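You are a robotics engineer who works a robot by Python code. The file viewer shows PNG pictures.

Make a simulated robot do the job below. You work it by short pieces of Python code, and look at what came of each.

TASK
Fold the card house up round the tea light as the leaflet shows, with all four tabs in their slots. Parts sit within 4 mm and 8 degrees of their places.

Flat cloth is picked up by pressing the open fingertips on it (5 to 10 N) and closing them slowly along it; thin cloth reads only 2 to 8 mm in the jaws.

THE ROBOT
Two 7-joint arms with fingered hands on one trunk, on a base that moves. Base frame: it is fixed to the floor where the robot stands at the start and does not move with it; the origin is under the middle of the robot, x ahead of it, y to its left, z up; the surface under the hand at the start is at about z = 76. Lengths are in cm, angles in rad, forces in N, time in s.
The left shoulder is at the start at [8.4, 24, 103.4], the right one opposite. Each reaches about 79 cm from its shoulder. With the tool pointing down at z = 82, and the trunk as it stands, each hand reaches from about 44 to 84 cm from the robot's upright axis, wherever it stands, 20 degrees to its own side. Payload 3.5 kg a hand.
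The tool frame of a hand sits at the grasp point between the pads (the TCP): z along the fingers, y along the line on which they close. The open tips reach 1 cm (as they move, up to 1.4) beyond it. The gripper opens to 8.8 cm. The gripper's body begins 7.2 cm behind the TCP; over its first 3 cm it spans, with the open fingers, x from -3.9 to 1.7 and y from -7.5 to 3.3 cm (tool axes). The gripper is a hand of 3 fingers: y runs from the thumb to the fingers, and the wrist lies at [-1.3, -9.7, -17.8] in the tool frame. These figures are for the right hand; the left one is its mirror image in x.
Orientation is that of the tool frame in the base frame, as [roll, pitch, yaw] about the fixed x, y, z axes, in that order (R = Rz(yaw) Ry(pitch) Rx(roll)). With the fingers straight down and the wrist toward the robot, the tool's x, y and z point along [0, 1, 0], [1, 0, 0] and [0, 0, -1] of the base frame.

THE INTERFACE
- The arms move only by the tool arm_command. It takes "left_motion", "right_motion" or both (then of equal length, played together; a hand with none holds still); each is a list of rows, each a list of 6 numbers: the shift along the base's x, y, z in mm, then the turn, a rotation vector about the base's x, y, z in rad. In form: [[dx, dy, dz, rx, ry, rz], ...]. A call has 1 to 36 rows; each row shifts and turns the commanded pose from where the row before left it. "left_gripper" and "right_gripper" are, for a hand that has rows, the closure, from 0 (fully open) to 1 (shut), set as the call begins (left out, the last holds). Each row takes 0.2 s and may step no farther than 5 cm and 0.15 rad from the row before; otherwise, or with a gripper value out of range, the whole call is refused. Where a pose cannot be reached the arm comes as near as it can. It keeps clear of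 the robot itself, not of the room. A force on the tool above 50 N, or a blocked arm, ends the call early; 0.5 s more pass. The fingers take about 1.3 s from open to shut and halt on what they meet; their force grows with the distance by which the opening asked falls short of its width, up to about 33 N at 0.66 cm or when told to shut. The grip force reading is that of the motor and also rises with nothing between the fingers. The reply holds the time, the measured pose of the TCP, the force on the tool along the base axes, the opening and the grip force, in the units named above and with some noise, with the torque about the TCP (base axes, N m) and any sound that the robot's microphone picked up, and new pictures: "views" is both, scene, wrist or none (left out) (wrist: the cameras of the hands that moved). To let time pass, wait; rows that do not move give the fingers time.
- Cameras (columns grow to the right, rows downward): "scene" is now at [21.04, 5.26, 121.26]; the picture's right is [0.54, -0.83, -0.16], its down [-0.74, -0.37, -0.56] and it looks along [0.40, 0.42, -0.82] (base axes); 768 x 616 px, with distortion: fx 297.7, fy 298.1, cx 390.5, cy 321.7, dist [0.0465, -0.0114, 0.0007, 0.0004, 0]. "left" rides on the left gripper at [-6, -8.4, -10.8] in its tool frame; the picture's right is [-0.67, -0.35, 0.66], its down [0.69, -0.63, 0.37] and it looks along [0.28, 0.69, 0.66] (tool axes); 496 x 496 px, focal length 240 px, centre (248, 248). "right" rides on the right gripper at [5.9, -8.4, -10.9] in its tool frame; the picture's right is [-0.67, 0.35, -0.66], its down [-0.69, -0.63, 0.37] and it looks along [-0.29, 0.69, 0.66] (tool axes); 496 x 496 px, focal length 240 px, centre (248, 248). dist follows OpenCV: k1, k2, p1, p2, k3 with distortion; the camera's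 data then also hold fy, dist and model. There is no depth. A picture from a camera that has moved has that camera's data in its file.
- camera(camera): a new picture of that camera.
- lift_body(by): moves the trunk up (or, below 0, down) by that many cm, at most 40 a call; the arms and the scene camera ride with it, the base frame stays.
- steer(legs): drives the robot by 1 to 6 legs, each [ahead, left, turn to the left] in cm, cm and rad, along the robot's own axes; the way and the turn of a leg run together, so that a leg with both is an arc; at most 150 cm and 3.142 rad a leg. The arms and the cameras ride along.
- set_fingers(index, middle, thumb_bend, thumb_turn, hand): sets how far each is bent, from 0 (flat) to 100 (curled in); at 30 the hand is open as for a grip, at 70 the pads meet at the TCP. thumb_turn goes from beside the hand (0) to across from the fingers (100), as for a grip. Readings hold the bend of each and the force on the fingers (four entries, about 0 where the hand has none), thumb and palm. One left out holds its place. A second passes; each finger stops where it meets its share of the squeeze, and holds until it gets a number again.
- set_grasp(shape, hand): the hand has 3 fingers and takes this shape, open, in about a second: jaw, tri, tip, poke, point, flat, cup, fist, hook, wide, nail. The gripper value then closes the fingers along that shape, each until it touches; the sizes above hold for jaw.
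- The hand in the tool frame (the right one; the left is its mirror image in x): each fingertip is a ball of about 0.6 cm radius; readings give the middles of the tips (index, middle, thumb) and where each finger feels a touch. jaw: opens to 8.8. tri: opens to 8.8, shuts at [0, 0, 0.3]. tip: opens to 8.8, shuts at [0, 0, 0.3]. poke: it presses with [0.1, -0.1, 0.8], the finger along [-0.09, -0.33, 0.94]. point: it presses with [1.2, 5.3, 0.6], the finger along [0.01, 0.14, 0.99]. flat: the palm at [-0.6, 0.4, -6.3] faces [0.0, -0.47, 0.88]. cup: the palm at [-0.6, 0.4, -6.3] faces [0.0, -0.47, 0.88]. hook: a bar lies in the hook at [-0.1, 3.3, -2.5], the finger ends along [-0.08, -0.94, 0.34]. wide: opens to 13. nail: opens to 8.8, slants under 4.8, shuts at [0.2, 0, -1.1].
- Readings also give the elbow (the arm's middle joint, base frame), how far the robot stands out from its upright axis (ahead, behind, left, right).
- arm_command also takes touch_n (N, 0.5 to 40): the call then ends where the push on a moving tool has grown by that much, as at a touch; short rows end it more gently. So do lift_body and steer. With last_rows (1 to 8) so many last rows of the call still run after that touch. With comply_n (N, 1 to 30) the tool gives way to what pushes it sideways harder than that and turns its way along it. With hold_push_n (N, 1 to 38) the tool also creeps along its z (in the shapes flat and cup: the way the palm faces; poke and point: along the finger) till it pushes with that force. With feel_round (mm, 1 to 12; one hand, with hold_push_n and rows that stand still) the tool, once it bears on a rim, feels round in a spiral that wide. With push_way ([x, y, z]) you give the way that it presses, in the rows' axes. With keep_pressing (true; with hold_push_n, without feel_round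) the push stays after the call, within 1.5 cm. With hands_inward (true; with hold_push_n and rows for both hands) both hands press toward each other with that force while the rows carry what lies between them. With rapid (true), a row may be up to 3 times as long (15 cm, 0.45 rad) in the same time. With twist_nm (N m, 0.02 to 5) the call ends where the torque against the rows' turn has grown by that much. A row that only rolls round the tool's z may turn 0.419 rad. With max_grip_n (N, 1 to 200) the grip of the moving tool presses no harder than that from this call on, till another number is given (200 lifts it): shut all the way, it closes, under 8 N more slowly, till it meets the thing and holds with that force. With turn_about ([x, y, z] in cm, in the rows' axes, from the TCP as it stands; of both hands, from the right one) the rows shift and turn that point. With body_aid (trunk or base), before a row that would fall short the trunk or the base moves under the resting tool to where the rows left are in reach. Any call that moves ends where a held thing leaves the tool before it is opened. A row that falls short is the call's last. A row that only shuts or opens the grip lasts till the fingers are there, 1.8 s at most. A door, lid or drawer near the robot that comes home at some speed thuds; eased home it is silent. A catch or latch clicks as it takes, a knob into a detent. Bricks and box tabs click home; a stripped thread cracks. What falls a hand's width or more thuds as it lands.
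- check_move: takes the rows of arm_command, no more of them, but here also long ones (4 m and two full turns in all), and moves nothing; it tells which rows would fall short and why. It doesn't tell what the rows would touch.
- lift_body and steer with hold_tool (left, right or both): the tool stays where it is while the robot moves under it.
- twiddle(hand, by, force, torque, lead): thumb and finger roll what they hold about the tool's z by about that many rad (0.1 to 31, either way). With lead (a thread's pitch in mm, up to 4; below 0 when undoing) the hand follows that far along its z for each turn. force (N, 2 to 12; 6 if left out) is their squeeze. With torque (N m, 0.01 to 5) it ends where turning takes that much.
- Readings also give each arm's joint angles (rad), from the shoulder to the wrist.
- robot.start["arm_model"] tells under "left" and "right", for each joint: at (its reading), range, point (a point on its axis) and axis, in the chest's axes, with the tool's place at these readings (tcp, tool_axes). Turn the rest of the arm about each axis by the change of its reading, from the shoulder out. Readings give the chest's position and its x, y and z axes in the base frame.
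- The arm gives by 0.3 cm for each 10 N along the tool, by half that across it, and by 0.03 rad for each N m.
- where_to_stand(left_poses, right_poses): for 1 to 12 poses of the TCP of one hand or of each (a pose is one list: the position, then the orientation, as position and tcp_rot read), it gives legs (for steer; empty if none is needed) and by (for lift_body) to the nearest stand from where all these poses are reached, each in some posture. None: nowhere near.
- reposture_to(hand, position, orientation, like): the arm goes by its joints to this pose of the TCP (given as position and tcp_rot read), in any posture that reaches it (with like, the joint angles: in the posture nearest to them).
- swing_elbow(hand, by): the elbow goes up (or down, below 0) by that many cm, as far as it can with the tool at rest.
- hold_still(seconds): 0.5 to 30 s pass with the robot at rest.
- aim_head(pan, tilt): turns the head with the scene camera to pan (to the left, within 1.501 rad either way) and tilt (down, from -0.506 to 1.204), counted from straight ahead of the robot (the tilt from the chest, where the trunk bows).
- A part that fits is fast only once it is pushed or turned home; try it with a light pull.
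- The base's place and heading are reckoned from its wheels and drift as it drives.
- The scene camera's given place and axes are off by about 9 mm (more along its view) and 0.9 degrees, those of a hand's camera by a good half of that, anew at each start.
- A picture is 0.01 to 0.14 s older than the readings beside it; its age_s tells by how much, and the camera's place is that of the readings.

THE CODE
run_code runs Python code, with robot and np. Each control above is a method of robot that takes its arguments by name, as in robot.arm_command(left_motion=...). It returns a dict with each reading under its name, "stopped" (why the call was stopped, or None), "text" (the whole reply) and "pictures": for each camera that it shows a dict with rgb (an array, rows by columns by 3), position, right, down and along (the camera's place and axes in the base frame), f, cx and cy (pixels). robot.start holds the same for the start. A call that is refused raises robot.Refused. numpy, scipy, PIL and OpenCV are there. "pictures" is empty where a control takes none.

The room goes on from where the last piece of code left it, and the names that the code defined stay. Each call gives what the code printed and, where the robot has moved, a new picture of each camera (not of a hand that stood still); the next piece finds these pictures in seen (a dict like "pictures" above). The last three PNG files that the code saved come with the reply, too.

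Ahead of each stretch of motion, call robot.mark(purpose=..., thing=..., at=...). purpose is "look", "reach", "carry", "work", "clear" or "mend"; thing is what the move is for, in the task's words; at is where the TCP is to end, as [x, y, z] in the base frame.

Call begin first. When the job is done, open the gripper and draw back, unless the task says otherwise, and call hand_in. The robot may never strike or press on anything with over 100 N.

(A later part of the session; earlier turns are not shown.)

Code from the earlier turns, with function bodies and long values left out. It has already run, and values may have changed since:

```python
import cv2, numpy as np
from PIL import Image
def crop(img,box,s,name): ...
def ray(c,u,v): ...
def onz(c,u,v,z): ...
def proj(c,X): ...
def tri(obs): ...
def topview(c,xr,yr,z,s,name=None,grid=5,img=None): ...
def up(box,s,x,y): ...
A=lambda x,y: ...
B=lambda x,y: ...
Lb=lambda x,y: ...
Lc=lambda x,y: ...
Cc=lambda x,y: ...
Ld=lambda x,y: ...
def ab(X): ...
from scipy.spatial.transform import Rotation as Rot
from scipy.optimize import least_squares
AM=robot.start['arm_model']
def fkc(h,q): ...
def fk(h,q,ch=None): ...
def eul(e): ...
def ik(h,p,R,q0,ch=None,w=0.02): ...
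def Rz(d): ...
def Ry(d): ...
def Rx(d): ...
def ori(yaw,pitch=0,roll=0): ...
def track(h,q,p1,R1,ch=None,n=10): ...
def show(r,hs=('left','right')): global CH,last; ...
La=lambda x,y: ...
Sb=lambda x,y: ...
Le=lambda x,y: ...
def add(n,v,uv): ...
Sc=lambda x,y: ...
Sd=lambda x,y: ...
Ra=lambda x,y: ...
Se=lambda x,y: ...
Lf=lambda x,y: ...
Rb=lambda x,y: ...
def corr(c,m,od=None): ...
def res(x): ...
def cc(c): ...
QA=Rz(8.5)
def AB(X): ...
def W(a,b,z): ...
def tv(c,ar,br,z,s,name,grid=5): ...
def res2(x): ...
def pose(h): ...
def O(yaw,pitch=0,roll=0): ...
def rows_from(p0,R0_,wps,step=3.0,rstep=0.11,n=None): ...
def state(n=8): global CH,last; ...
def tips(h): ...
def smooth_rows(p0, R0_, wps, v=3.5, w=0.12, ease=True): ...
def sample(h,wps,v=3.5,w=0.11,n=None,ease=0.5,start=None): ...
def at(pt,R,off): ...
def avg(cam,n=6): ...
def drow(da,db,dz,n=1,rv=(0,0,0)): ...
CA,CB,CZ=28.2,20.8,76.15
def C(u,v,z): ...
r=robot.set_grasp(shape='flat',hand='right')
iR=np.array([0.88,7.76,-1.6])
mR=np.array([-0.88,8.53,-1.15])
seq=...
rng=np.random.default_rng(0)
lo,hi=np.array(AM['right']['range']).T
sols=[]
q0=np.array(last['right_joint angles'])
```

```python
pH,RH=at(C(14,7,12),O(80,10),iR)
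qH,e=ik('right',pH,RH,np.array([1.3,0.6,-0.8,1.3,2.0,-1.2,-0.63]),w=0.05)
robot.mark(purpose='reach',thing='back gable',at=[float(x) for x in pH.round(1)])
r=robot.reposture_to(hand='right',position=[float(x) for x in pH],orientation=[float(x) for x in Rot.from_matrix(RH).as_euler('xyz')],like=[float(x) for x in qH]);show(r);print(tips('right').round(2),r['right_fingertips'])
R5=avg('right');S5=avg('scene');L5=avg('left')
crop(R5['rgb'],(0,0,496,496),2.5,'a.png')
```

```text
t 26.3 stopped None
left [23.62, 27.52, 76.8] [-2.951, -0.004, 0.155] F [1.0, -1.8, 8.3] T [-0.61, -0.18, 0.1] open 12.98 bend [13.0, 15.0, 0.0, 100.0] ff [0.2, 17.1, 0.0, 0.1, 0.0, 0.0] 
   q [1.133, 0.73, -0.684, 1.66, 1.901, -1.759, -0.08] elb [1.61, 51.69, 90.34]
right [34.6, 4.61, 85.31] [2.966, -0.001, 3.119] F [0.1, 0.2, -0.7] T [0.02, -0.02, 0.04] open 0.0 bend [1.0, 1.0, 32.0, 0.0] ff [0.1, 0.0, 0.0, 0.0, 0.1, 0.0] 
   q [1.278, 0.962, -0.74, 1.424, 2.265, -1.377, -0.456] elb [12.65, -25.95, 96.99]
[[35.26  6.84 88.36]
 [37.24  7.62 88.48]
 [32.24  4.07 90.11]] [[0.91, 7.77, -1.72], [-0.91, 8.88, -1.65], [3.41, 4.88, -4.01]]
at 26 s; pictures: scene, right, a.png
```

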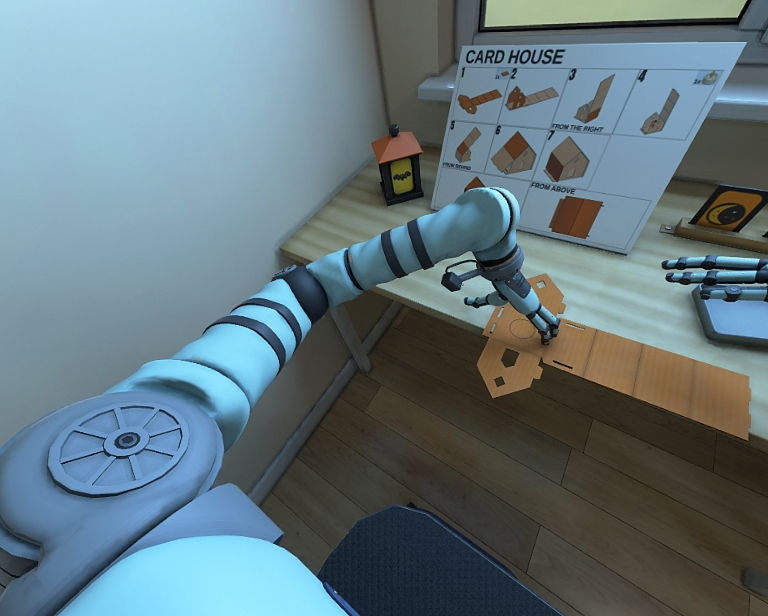

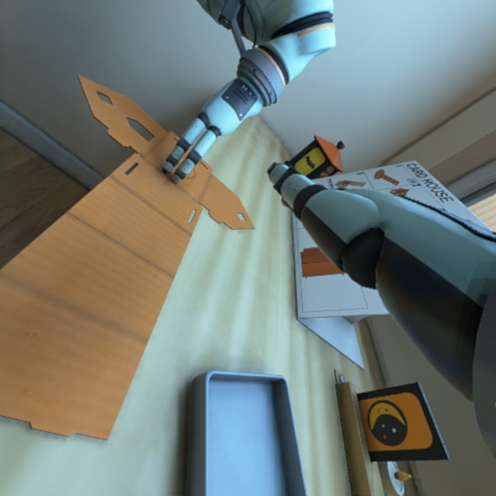

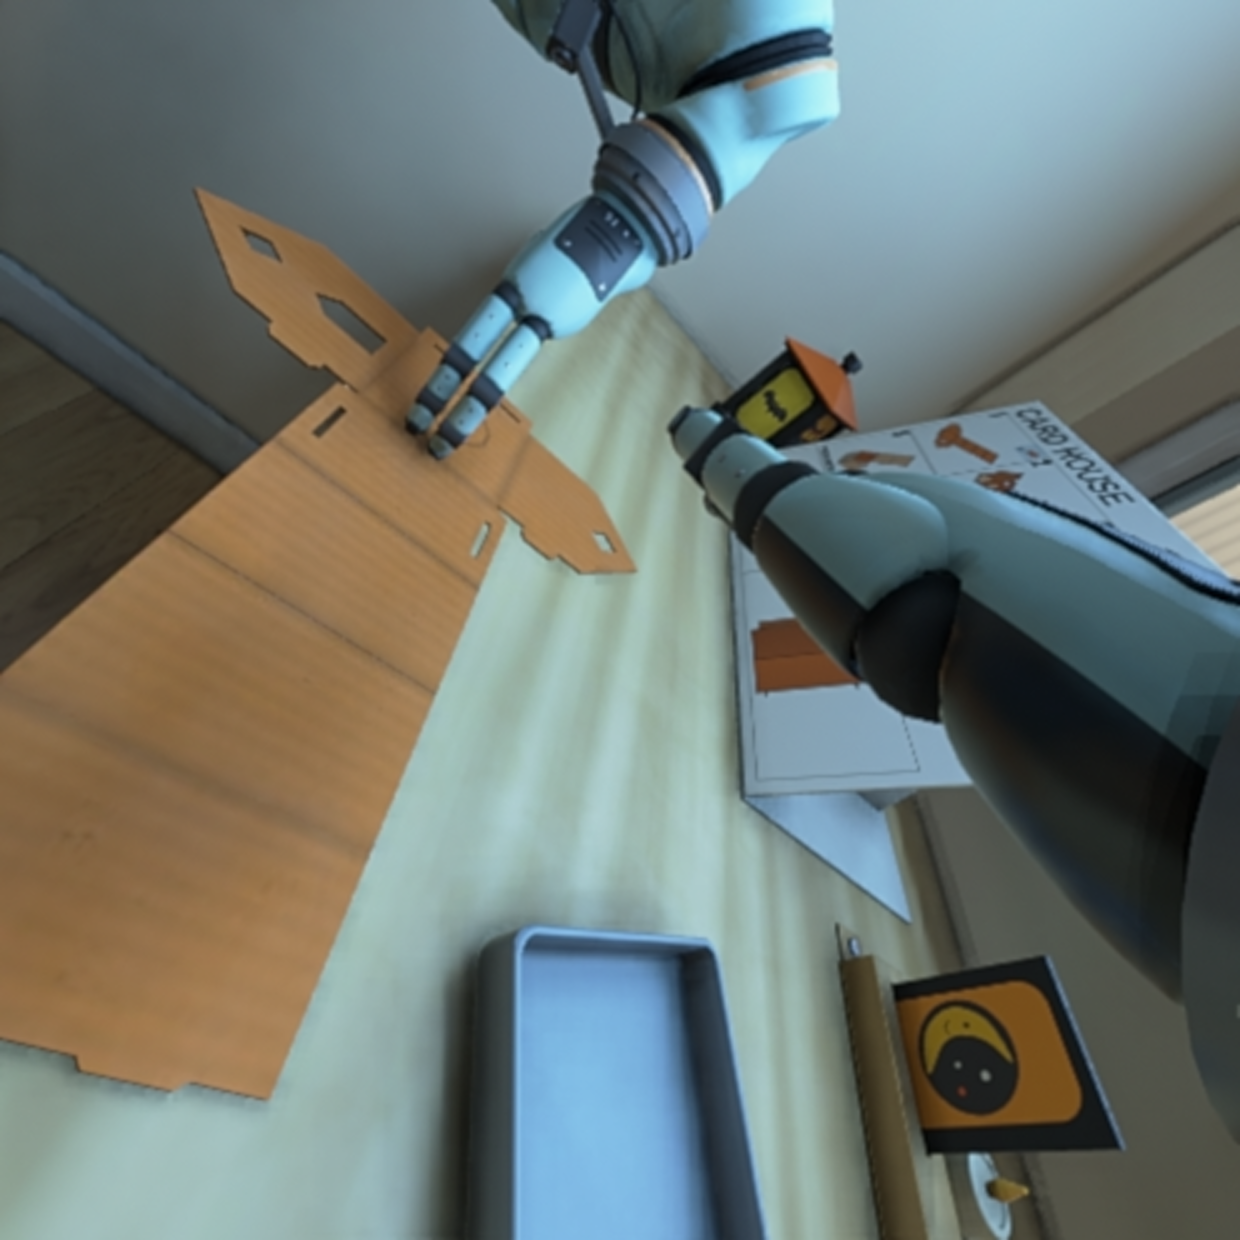

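```python
DIM=dict(d=4.0,e=5.6,w=4.33,w1=4.25,h=5.98,H=10.2,t0=1.85,t1=4.22,tp=5.12,sw=4.88,l1=6.12,l2=6.2,l3=6.3,l4=5.8,fs=4.4,ws=4.03)
def panels(D,ang):
    # returns dict name -> (origin, e1, e2, outline, holes) in card axes (u,v,z); ang: F,B,a1..a4 in deg
    F,Bk,a1,a2,a3,a4=np.radians(ang);d=D['d'];w1=D['w1'];tp=D['tp'];sw=D['sw']
    U=np.array([1.,0,0]);Vv=np.array([0,1.,0]);Z=np.array([0,0,1.])
    rect=lambda x0,x1,y0,y1:[(x0,y0),(x1,y0),(x1,y1),(x0,y1)]
    P={}
    P['floor']=(np.zeros(3),U,Vv,[(-D['e'],-d),(-w1,-d),(D['w'],-d),(D['w'],d),(-w1,d),(-D['e'],d)],[rect(-D['fs']-.2,-D['fs']+.2,.8,3.17),rect(-D['fs']-.2,-D['fs']+.2,-3.17,-.8)],[1,2,3])
    g=[(w1,0),(w1,D['t0']),(tp-.3,D['t0']),(tp,D['t0']+.3),(tp,D['t1']-.3),(tp-.3,D['t1']),(w1,D['t1']),(w1,D['h']),(0,D['H']),(-w1,D['h']),(-w1,0)]
    win=[(0,6.05),(.87,7.12),(0,8.17),(-.87,7.12)];door=[(-1.08,.85),(1.08,.85),(1.08,3.45),(0,4.4),(-1.08,3.45)]
    P['F']=(-d*Vv,U,-np.cos(F)*Vv+np.sin(F)*Z,g,[win,door],[10])
    P['B']=(d*Vv,U,np.cos(Bk)*Vv+np.sin(Bk)*Z,g,[win],[10])
    o=D['w']*U;t=0
    for k,(a,l) in enumerate(zip((a1,a2,a3,a4),(D['l1'],D['l2'],D['l3'],D['l4']))):
        t+=a;e=np.cos(t)*U+np.sin(t)*Z
        if k==0: P['s1']=(o,e,Vv,[(0,-d),(.45,-sw),(l,-sw),(l,sw),(.45,sw),(0,d)],[rect(1.6,4.42,-D['ws']-.21,-D['ws']+.21),rect(1.6,4.42,D['ws']-.21,D['ws']+.21)],[2,5])
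        elif k<3: P['s%d'%(k+1)]=(o,e,Vv,rect(0,l,-sw,sw),[],[1,3])
        else: P['s4']=(o,e,Vv,[(0,-sw),(l,-sw),(l,-3.0),(l+.27,-2.9),(l+.27,-1.05),(l,-.95),(l,.95),(l+.27,1.05),(l+.27,2.9),(l,3.0),(l,sw),(0,sw)],[],[11])
        o=o+l*e
    return P
def cardT(ps):
    # ps: a,b,z,yaw(deg),tilt about u (deg, far side up),tilt about v (deg, right side up)
    M=QA@Rz(ps[3])@Ry(-ps[4])@Rx(-ps[5])@np.array([[0,1,0],[-1,0,0],[0,0,1.]])
    return W(*ps[:3]),M
def edges(D,ang):
    E=[]
    for n,(o,e1,e2,out,holes,skip) in panels(D,ang).items():
        for j,pl in enumerate([out]+holes):
            pl=np.array(pl,float);ar=np.sum(pl[:,0]*np.roll(pl[:,1],-1)-pl[:,1]*np.roll(pl[:,0],-1));sg=np.sign(ar)*(1 if j==0 else -1)
            for i in range(len(pl)):
                a,b=pl[i],pl[(i+1)%len(pl)];t=(b-a)/np.linalg.norm(b-a);nn=sg*np.array([t[1],-t[0]])
                E.append((n,o+a[0]*e1+a[1]*e2,o+b[0]*e1+b[1]*e2,nn[0]*e1+nn[1]*e2,j==0 and i in skip,j))
    return E
from matplotlib.path import Path as MPath
def hidden(X,cam,P,own):
    h=np.zeros(len(X),bool)
    for n,(o,e1,e2,out,holes,sk) in P.items():
        nn=np.cross(e1,e2);dv=X-cam;den=dv@nn;den[np.abs(den)<1e-9]=1e-9;t=((o-cam)@nn)/den
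        Y=cam+t[:,None]*dv-o;xy=np.c_[Y@e1,Y@e2];ins=MPath(out).contains_points(xy)
        for hl in holes: ins&=~MPath(hl).contains_points(xy)
        h|=ins&(t>0)&((1-t)*np.linalg.norm(dv,axis=1)>0.15)&(own!=n)
    return h
from scipy.ndimage import map_coordinates
def measure(c,ps,ang,D=None,rng_=4,which=None,sp=0.4,thr=6,grad=False):
    D=D or DIM;E=edges(D,ang);T,M=cardT(ps);idx=[];fr=[]
    for i,(n,a,b,nn,sk,j) in enumerate(E):
        l=np.linalg.norm(b-a)
        if sk or l<0.8 or (which and n not in which): continue
        k=max(1,int((l-0.4)/sp));idx+=[i]*k;fr+=list((0.2+(np.arange(k)+.5)/k*(l-0.4))/l)
    idx=np.array(idx);fr=np.array(fr)
    A_=np.array([e[1] for e in E])[idx];B_=np.array([e[2] for e in E])[idx];N_=np.array([e[3] for e in E])[idx];own=np.array([e[0] for e in E])[idx]
    X=A_+fr[:,None]*(B_-A_);hid=hidden(X,(np.array(c['position'])-T)@M,panels(D,ang),own)
    Xw=T+X@M.T;uv=proj(c,Xw);tt=proj(c,Xw+0.01*(B_-A_)@M.T)-uv;tt/=np.linalg.norm(tt,axis=1)[:,None]
    nn=np.c_[tt[:,1],-tt[:,0]];nn*=np.sign(np.sum(nn*(proj(c,Xw+0.05*N_@M.T)-uv),1))[:,None]
    im=c['rgb'].astype(float);Oi=im[...,0]-im[...,2];Hh,Ww=Oi.shape
    s=np.arange(-rng_-1.5,rng_+1.51,.25)
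    def prof(I): return np.mean([map_coordinates(I,[uv[:,1,None]+nn[:,1,None]*s+k*tt[:,1,None],uv[:,0,None]+nn[:,0,None]*s+k*tt[:,0,None]],order=1,mode='nearest') for k in(-1,0,1)],0)
    pr=prof(Oi);g=(pr[:,:-8]-pr[:,8:]);sc=s[4:-4]
    if grad: g=np.abs(g)
    gw=g*np.exp(-0.5*(sc/(rng_*1.2))**2);k=np.clip(np.argmax(gw,1),2,len(sc)-3);ii=np.arange(len(k))
    wts=np.clip(np.stack([g[ii,k+j] for j in range(-2,3)],1)-0.7*g[ii,k][:,None],1e-6,None);off=sc[k]+0.25*(wts@np.arange(-2,3))/wts.sum(1)
    ok=~hid&(g[ii,k]>thr)&(pr[ii,np.clip(k-1,0,None)]>18)&(uv[:,0]>3)&(uv[:,0]<Ww-4)&(uv[:,1]>3)&(uv[:,1]<Hh-4)&((Xw-c['position'])@c['along']>3)
    return dict(idx=idx[ok],fr=fr[ok],uv=(uv+nn*off[:,None])[ok],nn=nn[ok])
def eres(c,m,ps,E):
    T,M=cardT(ps);A_=E[0][m['idx']];B_=E[1][m['idx']]
    return np.sum((proj(c,T+(A_+m['fr'][:,None]*(B_-A_))@M.T)-m['uv'])*m['nn'],1)
def EA(D,ang): E=edges(D,ang);return np.array([e[1] for e in E]),np.array([e[2] for e in E])
def overlay(c,ps,ang,name=None,s=None,box=None,pts=None,D=None,which=None,line=True):
    D=D or DIM;E=edges(D,ang);T,M=cardT(ps)
    if box is None:
        X=np.array([T+M@e[1] for e in E if not which or e[0] in which]);uv=proj(c,X);Hh,Ww=c['rgb'].shape[:2]
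        box=(int(max(0,uv[:,0].min()-15)),int(max(0,uv[:,1].min()-15)),int(min(Ww,uv[:,0].max()+15)),int(min(Hh,uv[:,1].max()+15)))
    s=s or min(1200/(box[2]-box[0]),1100/(box[3]-box[1]))
    im=cv2.resize(np.ascontiguousarray(c['rgb'][box[1]:box[3],box[0]:box[2]]),None,fx=s,fy=s,interpolation=cv2.INTER_CUBIC)
    f=lambda uv:(uv-box[:2]+.5)*s-.5
    if line:
      P=panels(D,ang);cam=(np.array(c['position'])-T)@M
      for n,a,b,nn,sk,j in E:
        X=a+np.linspace(0,1,max(2,int(np.linalg.norm(b-a)/0.25)))[:,None]*(b-a);hd=hidden(X,cam,P,np.array([n]*len(X)))
        for q_,h_ in zip(f(proj(c,T+X@M.T)),hd):
            if not h_ and np.all(np.abs(q_)<1e4): cv2.circle(im,tuple(int(round(x)) for x in q_),1,(0,255,255),-1)
    if pts is not None:
        for q_ in f(proj(c,pts)): cv2.circle(im,tuple(int(round(x)) for x in q_),4,(255,0,0),1)
    if name: Image.fromarray(im).save(name);print(name,box,round(s,3))
    return im
def fit(cams,ps,ang,free,rs=(6,3,2),which=None,slack=True,grad=False,verbose=True):
    x=np.r_[ps,ang].astype(float);free=list(free);nf=len(free);dl=np.zeros((len(cams),6))
    for r_ in rs:
        ms=[measure(corr(c,d_),x[:6],x[6:],rng_=r_,which=which,grad=grad) for c,d_ in zip(cams,dl)]
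        def f(y):
            z=x.copy();z[free]=y[:nf];E=EA(DIM,z[6:]);d_=y[nf:].reshape(-1,6)
            return np.concatenate([eres(corr(c,k),m,z[:6],E)/0.6 for c,m,k in zip(cams,ms,d_)]+[(d_/np.array([.08,.08,.08,.002,.002,.002])/(1 if slack else 1e-3)).ravel(),(y[:nf]-x[free])*0.02])
        def loss(z):
            n=sum(len(m['idx']) for m in ms);rho=np.array([z,np.ones_like(z),np.zeros_like(z)]);t=1+z[:n];rho[0,:n]=np.log(t);rho[1,:n]=1/t;rho[2,:n]=-1/t**2;return rho
        s_=least_squares(f,np.r_[x[free],dl.ravel()],loss=loss,x_scale='jac',max_nfev=30);x[free]=s_.x[:nf];dl=s_.x[nf:].reshape(-1,6)
    if verbose: print('pose',x[:6].round(2),'ang',x[6:].round(1),'n',[len(m['idx']) for m in ms],'med',np.median(np.abs(s_.fun)).round(2),'slack',np.abs(dl[:,:3]).max().round(2))
    return x[:6],x[6:],[corr(c,d_) for c,d_ in zip(cams,dl)]
PS=np.array([28.2,20.6,76.15,0,0,0]);ANG=np.zeros(6)
for c in(S5,L5,R5): fit([cc(c)],PS,ANG,[0,1,3],rs=(8,4,2))
PS,ANG,cs=fit([cc(S5),cc(L5),cc(R5)],PS,ANG,[0,1,3],rs=(8,4,2))
for c,n in zip(cs,'abc'): overlay(c,PS,ANG,n+'.png')
```

```text
Traceback (most recent call last):
  File "code27", line 35, in <module>
    from matplotlib.path import Path as MPath
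ModuleNotFoundError: No module named 'matplotlib'
at 26 s; pictures: none, as the robot has not moved
```

```python
def inpoly(pl,xy):
    pl=np.array(pl,float);a=pl[None];b=np.roll(pl,-1,0)[None];x=xy[:,0,None];y=xy[:,1,None]
    cr=((a[...,1]>y)!=(b[...,1]>y))&(x<(b[...,0]-a[...,0])*(y-a[...,1])/(b[...,1]-a[...,1]+1e-12)+a[...,0])
    return cr.sum(1)%2==1
def hidden(X,cam,P,own):
    h=np.zeros(len(X),bool)
    for n,(o,e1,e2,out,holes,sk) in P.items():
        nn=np.cross(e1,e2);dv=X-cam;den=dv@nn;den[np.abs(den)<1e-9]=1e-9;t=((o-cam)@nn)/den
        Y=cam+t[:,None]*dv-o;xy=np.c_[Y@e1,Y@e2];ins=inpoly(out,xy)
        for hl in holes: ins&=~inpoly(hl,xy)
        h|=ins&(t>0)&((1-t)*np.linalg.norm(dv,axis=1)>0.15)&(own!=n)
    return h
from scipy.ndimage import map_coordinates
def measure(c,ps,ang,D=None,rng_=4,which=None,sp=0.4,thr=6,grad=False):
    D=D or DIM;E=edges(D,ang);T,M=cardT(ps);idx=[];fr=[]
    for i,(n,a,b,nn,sk,j) in enumerate(E):
        l=np.linalg.norm(b-a)
        if sk or l<0.8 or (which and n not in which): continue
        k=max(1,int((l-0.4)/sp));idx+=[i]*k;fr+=list((0.2+(np.arange(k)+.5)/k*(l-0.4))/l)
    idx=np.array(idx);fr=np.array(fr)
    A_=np.array([e[1] for e in E])[idx];B_=np.array([e[2] for e in E])[idx];N_=np.array([e[3] for e in E])[idx];own=np.array([e[0] for e in E])[idx]
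    X=A_+fr[:,None]*(B_-A_);hid=hidden(X,(np.array(c['position'])-T)@M,panels(D,ang),own)
    Xw=T+X@M.T;uv=proj(c,Xw);tt=proj(c,Xw+0.01*(B_-A_)@M.T)-uv;tt/=np.linalg.norm(tt,axis=1)[:,None]
    nn=np.c_[tt[:,1],-tt[:,0]];nn*=np.sign(np.sum(nn*(proj(c,Xw+0.05*N_@M.T)-uv),1))[:,None]
    im=c['rgb'].astype(float);Oi=im[...,0]-im[...,2];Hh,Ww=Oi.shape
    s=np.arange(-rng_-1.5,rng_+1.51,.25)
    def prof(I): return np.mean([map_coordinates(I,[uv[:,1,None]+nn[:,1,None]*s+k*tt[:,1,None],uv[:,0,None]+nn[:,0,None]*s+k*tt[:,0,None]],order=1,mode='nearest') for k in(-1,0,1)],0)
    pr=prof(Oi);g=(pr[:,:-8]-pr[:,8:]);sc=s[4:-4]
    if grad: g=np.abs(g)
    gw=g*np.exp(-0.5*(sc/(rng_*1.2))**2);k=np.clip(np.argmax(gw,1),2,len(sc)-3);ii=np.arange(len(k))
    wts=np.clip(np.stack([g[ii,k+j] for j in range(-2,3)],1)-0.7*g[ii,k][:,None],1e-6,None);off=sc[k]+0.25*(wts@np.arange(-2,3))/wts.sum(1)
    ok=~hid&(g[ii,k]>thr)&(pr[ii,np.clip(k-1,0,None)]>18)&(uv[:,0]>3)&(uv[:,0]<Ww-4)&(uv[:,1]>3)&(uv[:,1]<Hh-4)&((Xw-c['position'])@c['along']>3)
    return dict(idx=idx[ok],fr=fr[ok],uv=(uv+nn*off[:,None])[ok],nn=nn[ok])
def eres(c,m,ps,E):
    T,M=cardT(ps);A_=E[0][m['idx']];B_=E[1][m['idx']]
    return np.sum((proj(c,T+(A_+m['fr'][:,None]*(B_-A_))@M.T)-m['uv'])*m['nn'],1)
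def EA(D,ang): E=edges(D,ang);return np.array([e[1] for e in E]),np.array([e[2] for e in E])
def overlay(c,ps,ang,name=None,s=None,box=None,pts=None,D=None,which=None,line=True):
    D=D or DIM;E=edges(D,ang);T,M=cardT(ps)
    if box is None:
        X=np.array([T+M@e[1] for e in E if not which or e[0] in which]);X=X[(X-c['position'])@c['along']>2];uv=proj(c,X);Hh,Ww=c['rgb'].shape[:2]
        box=(int(max(0,uv[:,0].min()-15)),int(max(0,uv[:,1].min()-15)),int(min(Ww,uv[:,0].max()+15)),int(min(Hh,uv[:,1].max()+15)))
    s=s or min(1100/(box[2]-box[0]),1000/(box[3]-box[1]))
    im=cv2.resize(np.ascontiguousarray(c['rgb'][box[1]:box[3],box[0]:box[2]]),None,fx=s,fy=s,interpolation=cv2.INTER_CUBIC)
    f=lambda uv:(uv-np.array(box[:2])+.5)*s-.5
    if line:
      P=panels(D,ang);cam=(np.array(c['position'])-T)@M
      for n,a,b,nn,sk,j in E:
        X=a+np.linspace(0,1,max(2,int(np.linalg.norm(b-a)/0.25)))[:,None]*(b-a);hd=hidden(X,cam,P,np.array([n]*len(X)))
        hd|=(T+X@M.T-c['position'])@c['along']<2
        for q_,h_ in zip(f(proj(c,T+X@M.T)),hd):
            if not h_ and np.all(np.abs(q_)<1e4): cv2.circle(im,tuple(int(round(x)) for x in q_),1,(0,255,255),-1)
    if pts is not None:
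        for q_ in f(proj(c,pts)): cv2.circle(im,tuple(int(round(x)) for x in q_),4,(255,0,0),1)
    if name: Image.fromarray(im).save(name);print(name,box,round(s,3))
    return im
def cauchy(n):
    def loss(z):
        rho=np.array([z,np.ones_like(z),np.zeros_like(z)]);t=1+z[:n];rho[0,:n]=np.log(t);rho[1,:n]=1/t;rho[2,:n]=0;return rho
    return loss
def fit(cams,ps,ang,free,rs=(6,3,2),which=None,slack=True,grad=False,verbose=True):
    x=np.r_[ps,ang].astype(float);free=list(free);nf=len(free);dl=np.zeros((len(cams),6))
    for r_ in rs:
        ms=[measure(corr(c,d_),x[:6],x[6:],rng_=r_,which=which,grad=grad) for c,d_ in zip(cams,dl)]
        def f(y):
            z=x.copy();z[free]=y[:nf];E=EA(DIM,z[6:]);d_=y[nf:].reshape(-1,6)
            return np.concatenate([eres(corr(c,k),m,z[:6],E)/(0.3*r_) for c,m,k in zip(cams,ms,d_)]+[(d_/np.array([.05,.05,.05,.001,.001,.001])/(1 if slack else 1e-2)).ravel(),(y[:nf]-x[free])*0.02])
        s_=least_squares(f,np.r_[x[free],dl.ravel()],loss=cauchy(sum(len(m['idx']) for m in ms)),x_scale='jac',max_nfev=25);x[free]=s_.x[:nf];dl=s_.x[nf:].reshape(-1,6)
    if verbose: print('pose',x[:6].round(2),'ang',x[6:].round(1),'n',[len(m['idx']) for m in ms],'med',np.median(np.abs(s_.fun)).round(2),'slack',np.abs(dl[:,:3]).max().round(2))
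    return x[:6],x[6:],[corr(c,d_) for c,d_ in zip(cams,dl)]
np.set_printoptions(suppress=True)
PS=np.array([28.2,20.6,76.15,0,0,0]);ANG=np.zeros(6)
for c in(S5,L5,R5): fit([cc(c)],PS,ANG,[0,1,3],rs=(8,4,2))
PS,ANG,cs=fit([cc(S5),cc(L5),cc(R5)],PS,ANG,[0,1,3],rs=(8,4,2))
for c,n in zip(cs,'abc'): overlay(c,PS,ANG,n+'.png')
```

```text
pose [28.15 20.73 76.15  1.46  0.    0.  ] ang [0. 0. 0. 0. 0. 0.] n [294] med 0.31 slack 0.09
pose [28.23 20.68 76.15  1.42  0.    0.  ] ang [0. 0. 0. 0. 0. 0.] n [259] med 0.37 slack 0.04
pose [28.18 20.67 76.15  1.75  0.    0.  ] ang [0. 0. 0. 0. 0. 0.] n [274] med 0.37 slack 0.11
pose [28.21 20.7  76.15  1.53  0.    0.  ] ang [0. 0. 0. 0. 0. 0.] n [294, 260, 275] med 0.35 slack 0.13
a.png (460, 258, 766, 455) 3.595
b.png (110, 76, 416, 420) 2.907
c.png (0, 59, 269, 454) 2.532
at 26 s; pictures: a.png, b.png, c.png
```

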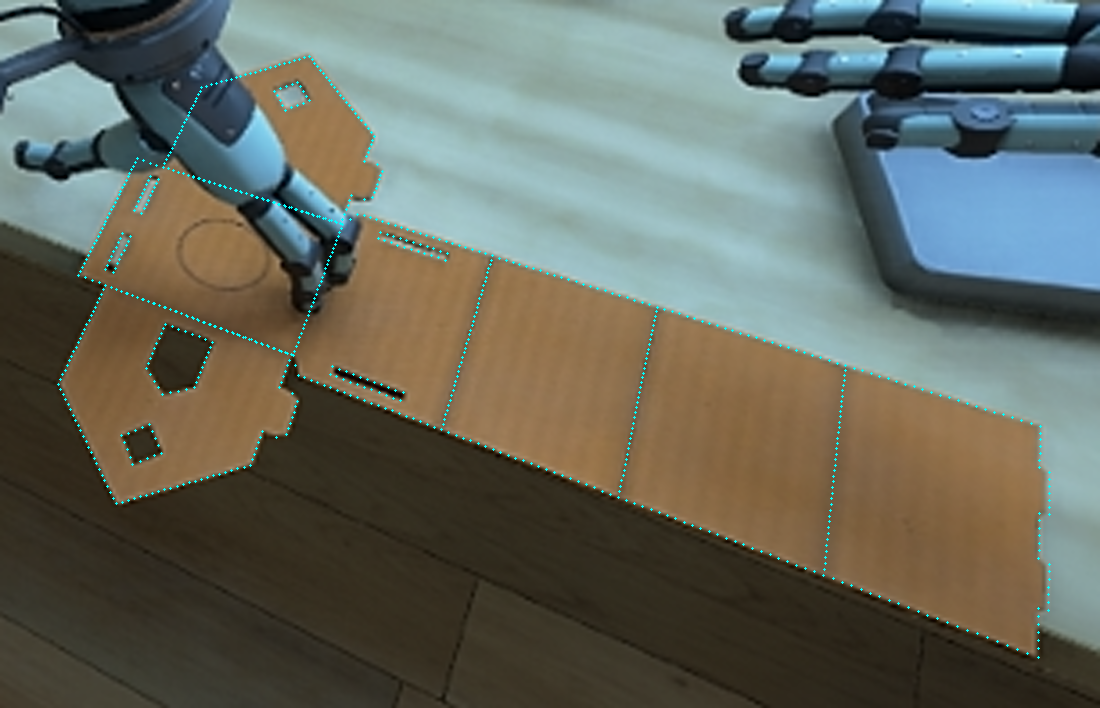

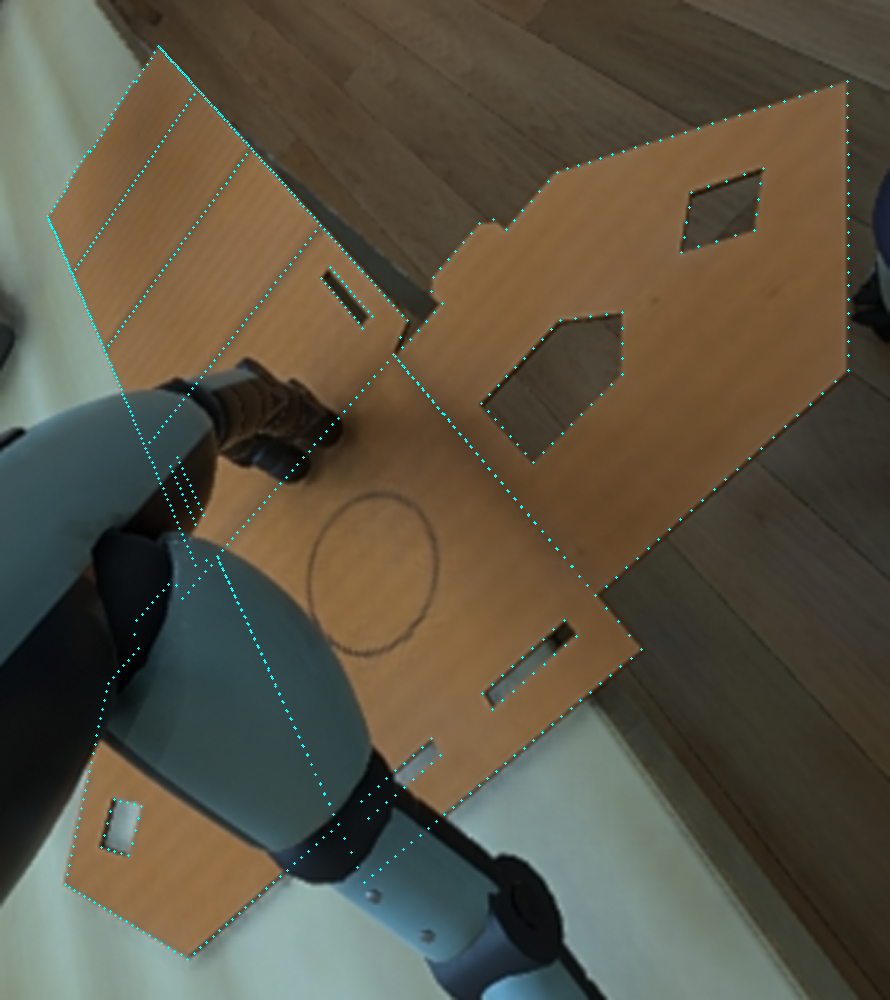

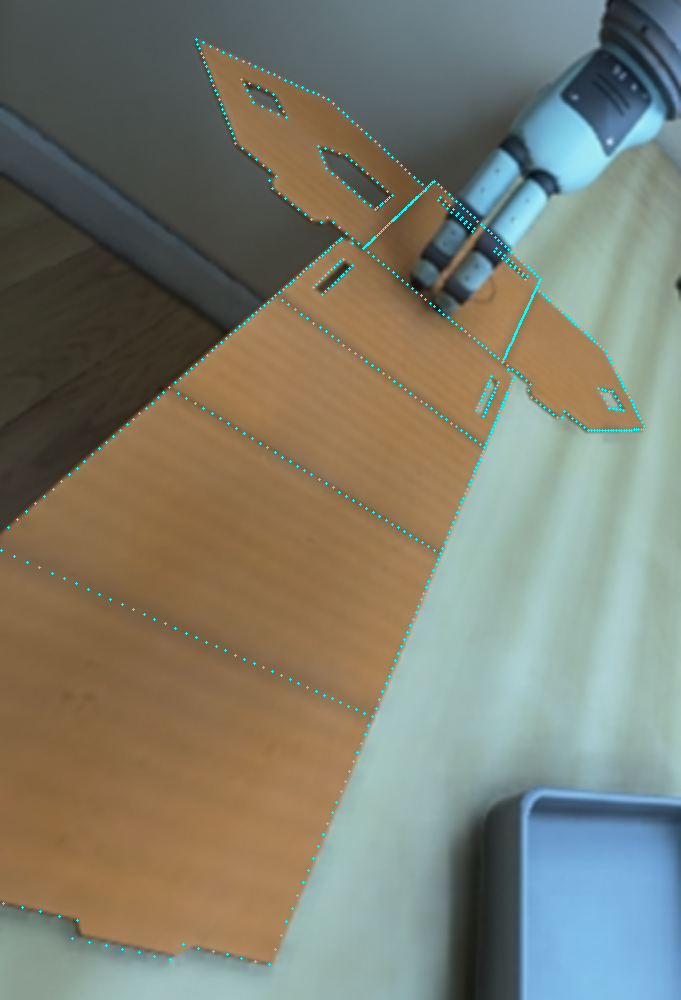

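```python
def C(u,v,z,ps=None):
    ps=PS if ps is None else ps
    T,M=cardT([ps[0],ps[1],ps[2],ps[3],0,0]);return tuple(AB(T+M@np.array([u,v,z],float)))
def toC(h,ps=None):
    ps=PS if ps is None else ps
    T,M=cardT([ps[0],ps[1],ps[2],ps[3],0,0]);return ((tips(h)@QA.T-T)@M).round(2)
def ft(h,i): return np.array(last[h+'_fingertips'][i])
def both(wl,wr,v=3.5,w=0.11,**k):
    n=max(len(sample('left',wl,v,w)),len(sample('right',wr,v,w)));return sample('left',wl,v,w,n=n),sample('right',wr,v,w,n=n)
def look(n=6):
    global S,L,Rr
    S,L,Rr=cc(avg('scene',n)),cc(avg('left',n)),cc(avg('right',n));return S,L,Rr
def fl(x): return [float(round(v,1)) for v in x]
iR=ft('right',0);mR=ft('right',1);iL=ft('left',0);mL=ft('left',1)
RLh=O(-90,-12);RRb=O(80,10)
pl,Rl=pose('left')
wl=[(pl+[0,0,1.1],RLh),at(C(2.6,-5.7,1.5),RLh,mL)]
wr=[at(C(8.5,10.2,3.5),RRb,iR),at(C(6.0,10.6,1.1),RRb,iR)]
rl,rr=both(wl,wr,v=2.2)
print(len(rl),robot.check_move(left_motion=rl,right_motion=rr)['text'])
robot.mark(purpose='reach',thing='front gable and back gable',at=fl(wr[-1][0]))
r=robot.arm_command(left_motion=rl,right_motion=rr);show(r);print(toC('left'),toC('right'))
look();PS,ANG,cs=fit([S,L,Rr],PS,ANG,[0,1,3,4,6,7])
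```

```text
9 every row is in reach
left fingertips at the last pose, as now bent (base frame): [[18.2, 21.3, 77.4], [19.6, 21.4, 77.2], [16.8, 35.0, 80.6]]
right fingertips at the last pose, as now bent (base frame): [[36.2, 20.6, 77.2], [38.1, 21.6, 77.3], [33.6, 17.3, 78.9]]
t 29.1 stopped None
left [17.54, 28.41, 77.82] [-2.913, 0.0, 0.143] F [0.2, -0.5, -0.2] T [-0.03, -0.01, 0.02] open 12.96 bend [13.0, 16.0, 0.0, 100.0] ff [0.1, 0.0, 0.0, 0.1, 0.1, 0.1] 
   q [1.079, 0.862, -0.709, 1.932, 1.93, -1.761, 0.073] elb [-0.96, 54.75, 91.03]
right [36.89, 13.12, 74.14] [2.972, 0.001, 3.11] F [0.6, -0.6, 0.3] T [0.03, -0.03, -0.02] open 0.0 bend [1.0, 1.0, 32.0, 0.0] ff [0.1, 0.0, 0.1, 0.1, 0.0, 0.0] 
   q [1.271, 0.611, -0.805, 1.075, 2.054, -1.232, -0.649] elb [14.09, -16.7, 91.6]
[[  2.08  -7.2    1.22]
 [  2.15  -5.82   1.23]
 [-11.6   -6.2    4.55]] [[ 6.04 10.47  1.  ]
 [ 5.33 12.48  1.12]
 [ 8.69  7.36  2.76]]
pose [28.1  21.8  76.15 -0.95  0.15  0.  ] ang [0.6 0.1 0.  0.  0.  0. ] n [286, 214, 157] med 0.25 slack 0.26
at 29 s; pictures: scene, right, left
```

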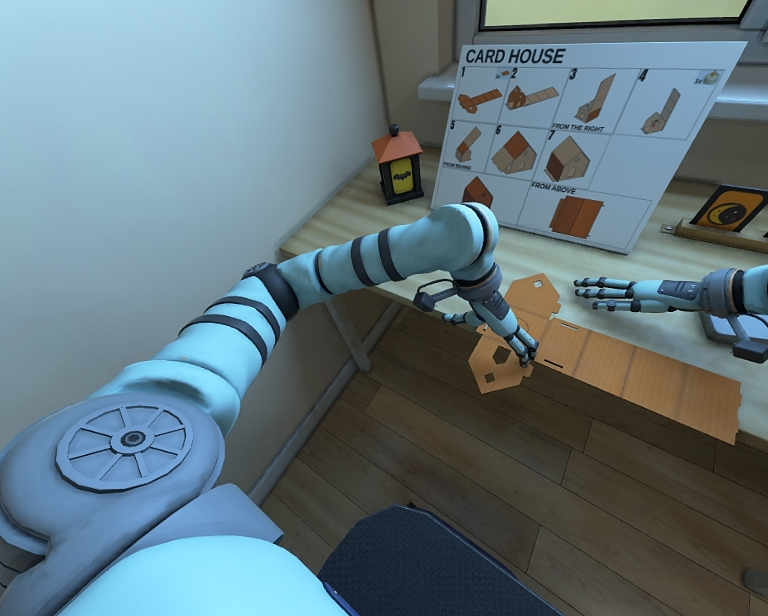

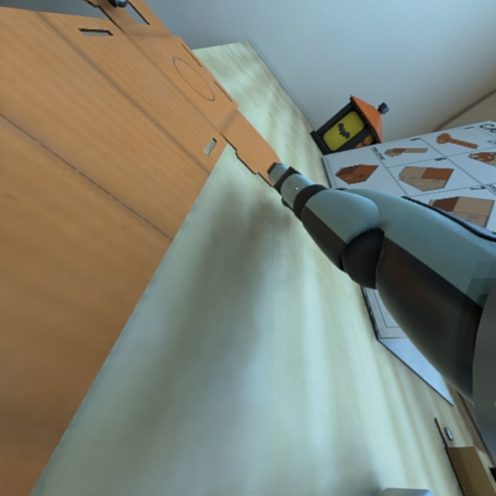

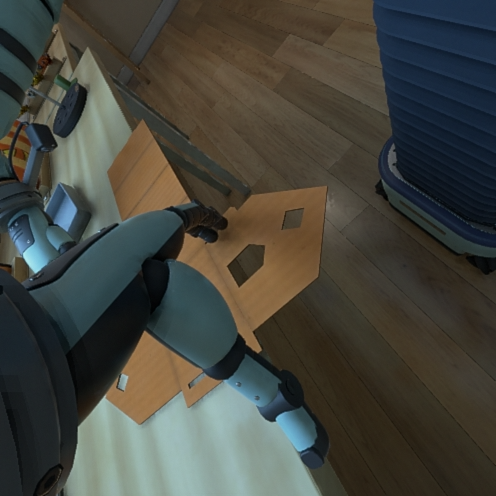

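```python
print(toC('left'))
robot.mark(purpose='work',thing='front gable',at=fl(pose('left')[0]+[0,0,-1.1]))
r=robot.arm_command(left_motion=drow(0,0.3,-0.5,2)+drow(0,0,-0.5,3));show(r,('left',));print(toC('left'))
look()
best=None
for t in (0,3,6,9):
    ps=PS.copy();ps[4]=t;ps[2]=76.15+2.8*np.sin(np.radians(t))
    fit([S,L,Rr],ps,np.zeros(6),[0,1,2,3,4,6,7],rs=(8,4,2))
```

```text
[[  3.49  -6.97   1.22]
 [  3.5   -5.59   1.23]
 [-10.21  -6.57   4.55]]
t 30.6 stopped None
left [17.64, 28.76, 76.7] [-2.915, 0.001, 0.143] F [0.4, 0.1, 0.1] T [-0.01, 0.01, 0.02] open 12.97 bend [13.0, 15.0, 0.0, 100.0] ff [0.1, 0.1, 0.0, 0.1, 0.1, 0.0] 
   q [1.052, 0.859, -0.709, 1.923, 1.908, -1.747, 0.047] elb [-1.24, 54.94, 90.41]
[[  3.16  -6.83   0.12]
 [  3.18  -5.47   0.03]
 [-10.55  -6.42   3.42]]
pose [27.98 21.69 76.87 -1.02 14.05  0.  ] ang [ 0.1 -0.9  0.   0.   0.   0. ] n [281, 199, 163] med 0.27 slack 0.23
pose [27.98 21.69 76.86 -1.02 14.04  0.  ] ang [0.1 0.4 0.  0.  0.  0. ] n [281, 202, 191] med 0.24 slack 0.23
pose [27.98 21.69 76.86 -1.02 14.05  0.  ] ang [0.1 0.4 0.  0.  0.  0. ] n [281, 201, 191] med 0.23 slack 0.23
pose [27.98 21.69 76.86 -1.02 14.04  0.  ] ang [0.  0.4 0.  0.  0.  0. ] n [281, 201, 191] med 0.22 slack 0.23
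at 31 s; pictures: scene, left
```

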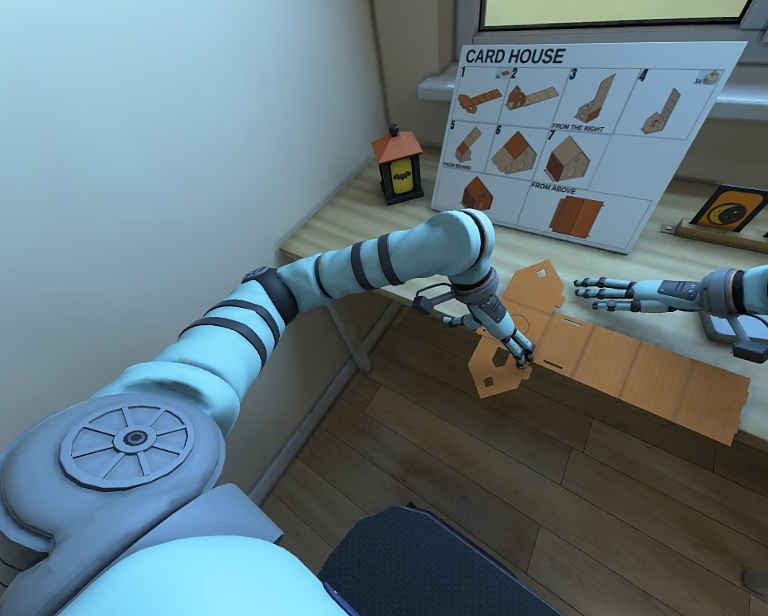

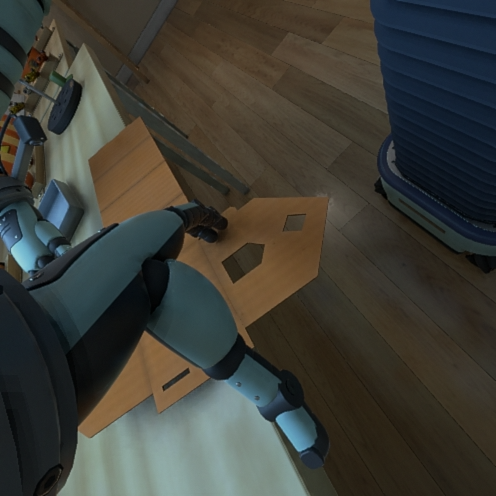

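```python
PS=np.array([28.0,21.7,76.15,-1.0,0,0])
print(toC('right'))
pr,Rr_=pose('right')
wr=[at(C(5.6,10.3,1.7),Rr_,iR),at(C(2.0,10.3,1.75),Rr_,iR)]
robot.mark(purpose='reach',thing='back gable',at=fl(wr[-1][0]))
r=robot.arm_command(right_motion=sample('right',wr,v=1.1));show(r);print(toC('right'))
look()
ps,an,cs=fit([S,L,Rr],[27.98,21.69,76.86,-1.02,14.04,0],np.zeros(6),[0,1,2,3,4,6,7])
overlay(cs[0],ps,an,'a.png',box=(450,230,680,410),line=False);overlay(cs[2],ps,an,'b.png',box=(150,40,380,260),line=False)
```

```text
[[ 6.58 10.97  0.99]
 [ 5.79 12.94  1.1 ]
 [ 9.37  7.98  2.76]]
t 32.2 stopped None
left [17.64, 28.78, 76.7] [-2.915, 0.0, 0.143] F [-0.2, 0.2, 0.4] T [0.0, -0.01, 0.01] open 12.97 bend [13.0, 15.0, 0.0, 100.0] ff [0.1, 0.1, 0.0, 0.0, 0.1, 0.1] 
   q [1.052, 0.859, -0.709, 1.923, 1.908, -1.749, 0.047] elb [-1.24, 54.94, 90.41]
right [35.64, 17.57, 74.9] [2.972, -0.001, 3.11] F [0.2, 1.0, 0.1] T [0.02, -0.03, -0.02] open 0.0 bend [1.0, 1.0, 32.0, 0.0] ff [0.0, 0.0, 0.0, 0.1, 0.0, 0.1] 
   q [1.314, 0.538, -0.84, 1.079, 1.983, -1.185, -0.567] elb [14.65, -14.4, 92.05]
[[ 2.   10.31  1.76]
 [ 1.2  12.28  1.87]
 [ 4.79  7.32  3.53]]
pose [27.25 21.86 76.67  0.76 13.65  0.  ] ang [ 0.2 -0.2  0.   0.   0.   0. ] n [290, 205, 142] med 0.26 slack 0.25
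a.png (450, 230, 680, 410) 4.783
b.png (150, 40, 380, 260) 4.545
at 32 s; pictures: scene, right, a.png, b.png
```

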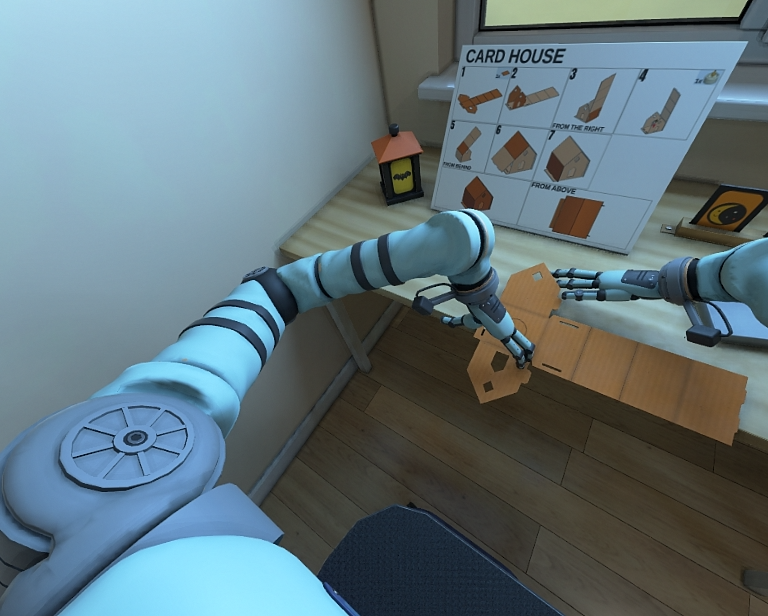

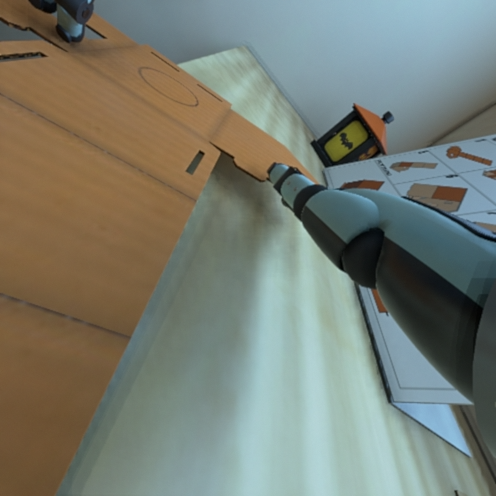

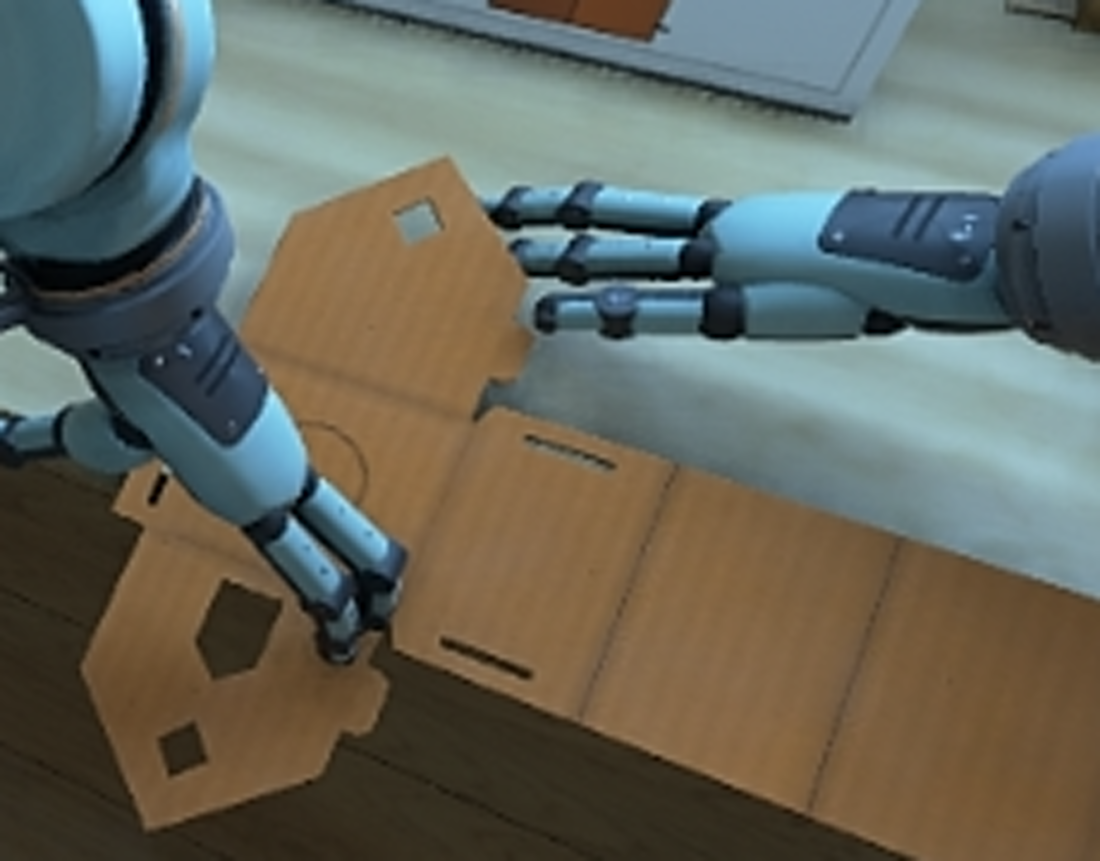

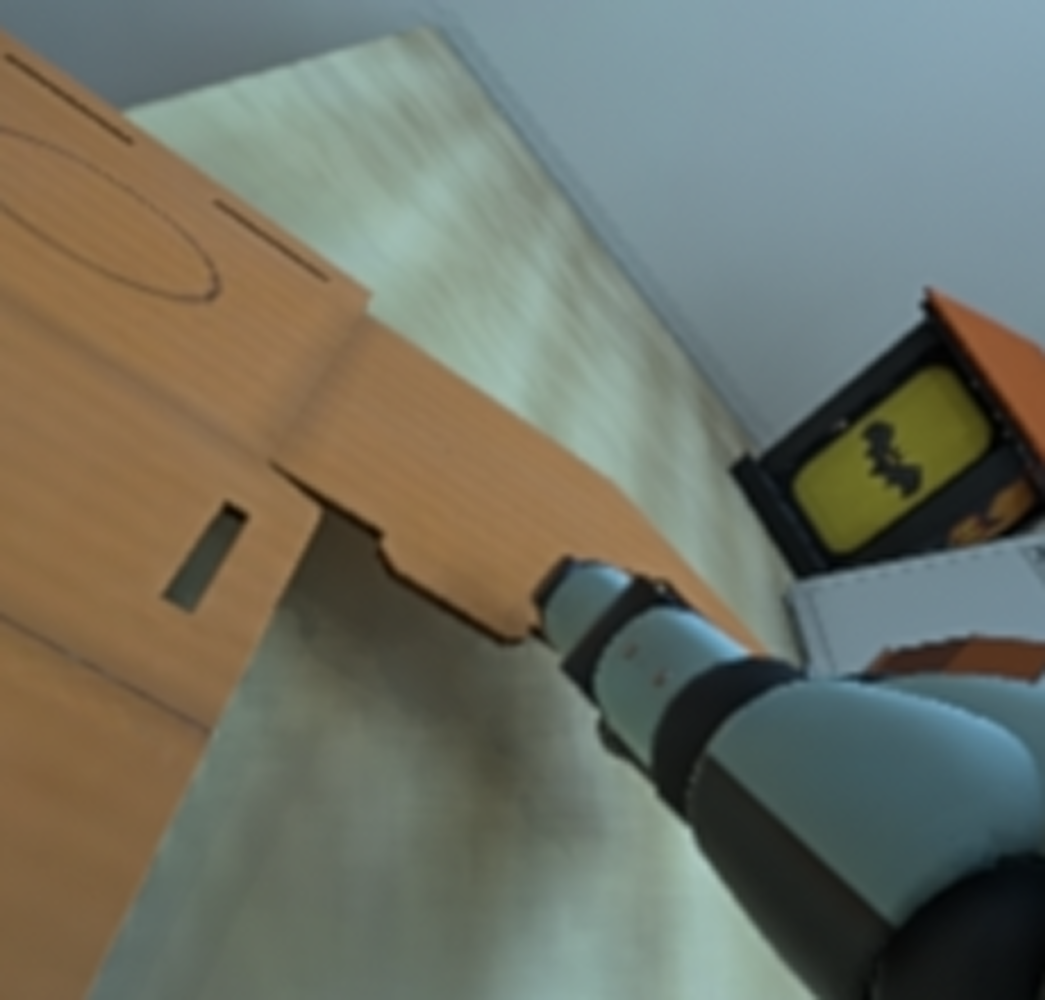

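```python
PS=np.array([27.25,21.86,76.15,0.76,0,0])
print(toC('left'),toC('right'))
pl,Rl=pose('left');pr,Rr_=pose('right')
rr=drow(-0.9,0,-0.55,2)+drow(-0.4,0,-0.15,1)+[[0.]*6]*11
w1=(pl+[0,0,0.8],Rl);w2=at(C(-0.5,0.6,2.1),Rl,mL);w3=at(C(-0.7,1.3,0.55),Rl,mL)
rl=[[0.]*6]+sample('left',[w1],n=2,ease=0)+sample('left',[w2],n=5,start=w1,ease=0.3)+sample('left',[w3],n=6,start=w2,ease=0.3)
robot.mark(purpose='reach',thing='card house floor',at=fl(w3[0]))
r=robot.arm_command(left_motion=rl,right_motion=rr);show(r);print(toC('left'),toC('right'))
look()
ps,an,cs=fit([S,L,Rr],PS,[0,22,0,0,0,0],[0,1,2,3,4,6,7],rs=(10,6,3,2))
overlay(cs[0],ps,an,'a.png',box=(450,230,680,410));overlay(cs[2],ps,an,'b.png',box=(100,20,380,260))
```

```text
[[  3.    -6.07   0.12]
 [  3.06  -4.71   0.03]
 [-10.69  -5.25   3.42]] [[ 2.49 10.99  1.76]
 [ 1.75 12.99  1.87]
 [ 5.18  7.92  3.53]]
t 35.5 stopped None
left [22.77, 33.45, 77.25] [-2.92, 0.004, 0.142] F [-0.4, -0.1, 2.3] T [-0.16, -0.04, -0.05] open 12.98 bend [13.0, 15.0, 0.0, 100.0] ff [0.1, 2.2, 0.0, 0.0, 0.1, 0.0] 
   q [1.093, 0.855, -0.642, 1.674, 1.995, -1.799, -0.164] elb [-0.21, 54.81, 91.67]
right [34.39, 17.48, 74.25] [2.972, 0.001, 3.11] F [0.6, -0.1, 0.5] T [0.03, 0.03, -0.01] open 0.0 bend [1.0, 1.0, 32.0, 0.0] ff [0.0, 0.0, 0.1, 0.0, 0.0, 0.0] 
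   q [1.278, 0.559, -0.848, 1.155, 1.95, -1.155, -0.538] elb [14.2, -15.35, 91.08]
[[ -0.78  -0.26   0.7 ]
 [ -0.63   0.97   0.61]
 [-14.49   0.58   3.94]] [[ 2.37  9.74  1.11]
 [ 1.64 11.73  1.23]
 [ 5.07  6.66  2.87]]
pose [25.51 22.   76.32  5.01  0.12  0.  ] ang [0.4 0.1 0.  0.  0.  0. ] n [305, 257, 124] med 0.29 slack 0.17
a.png (450, 230, 680, 410) 4.783
b.png (100, 20, 380, 260) 3.929
at 35 s; pictures: scene, right, left, a.png, b.png
```

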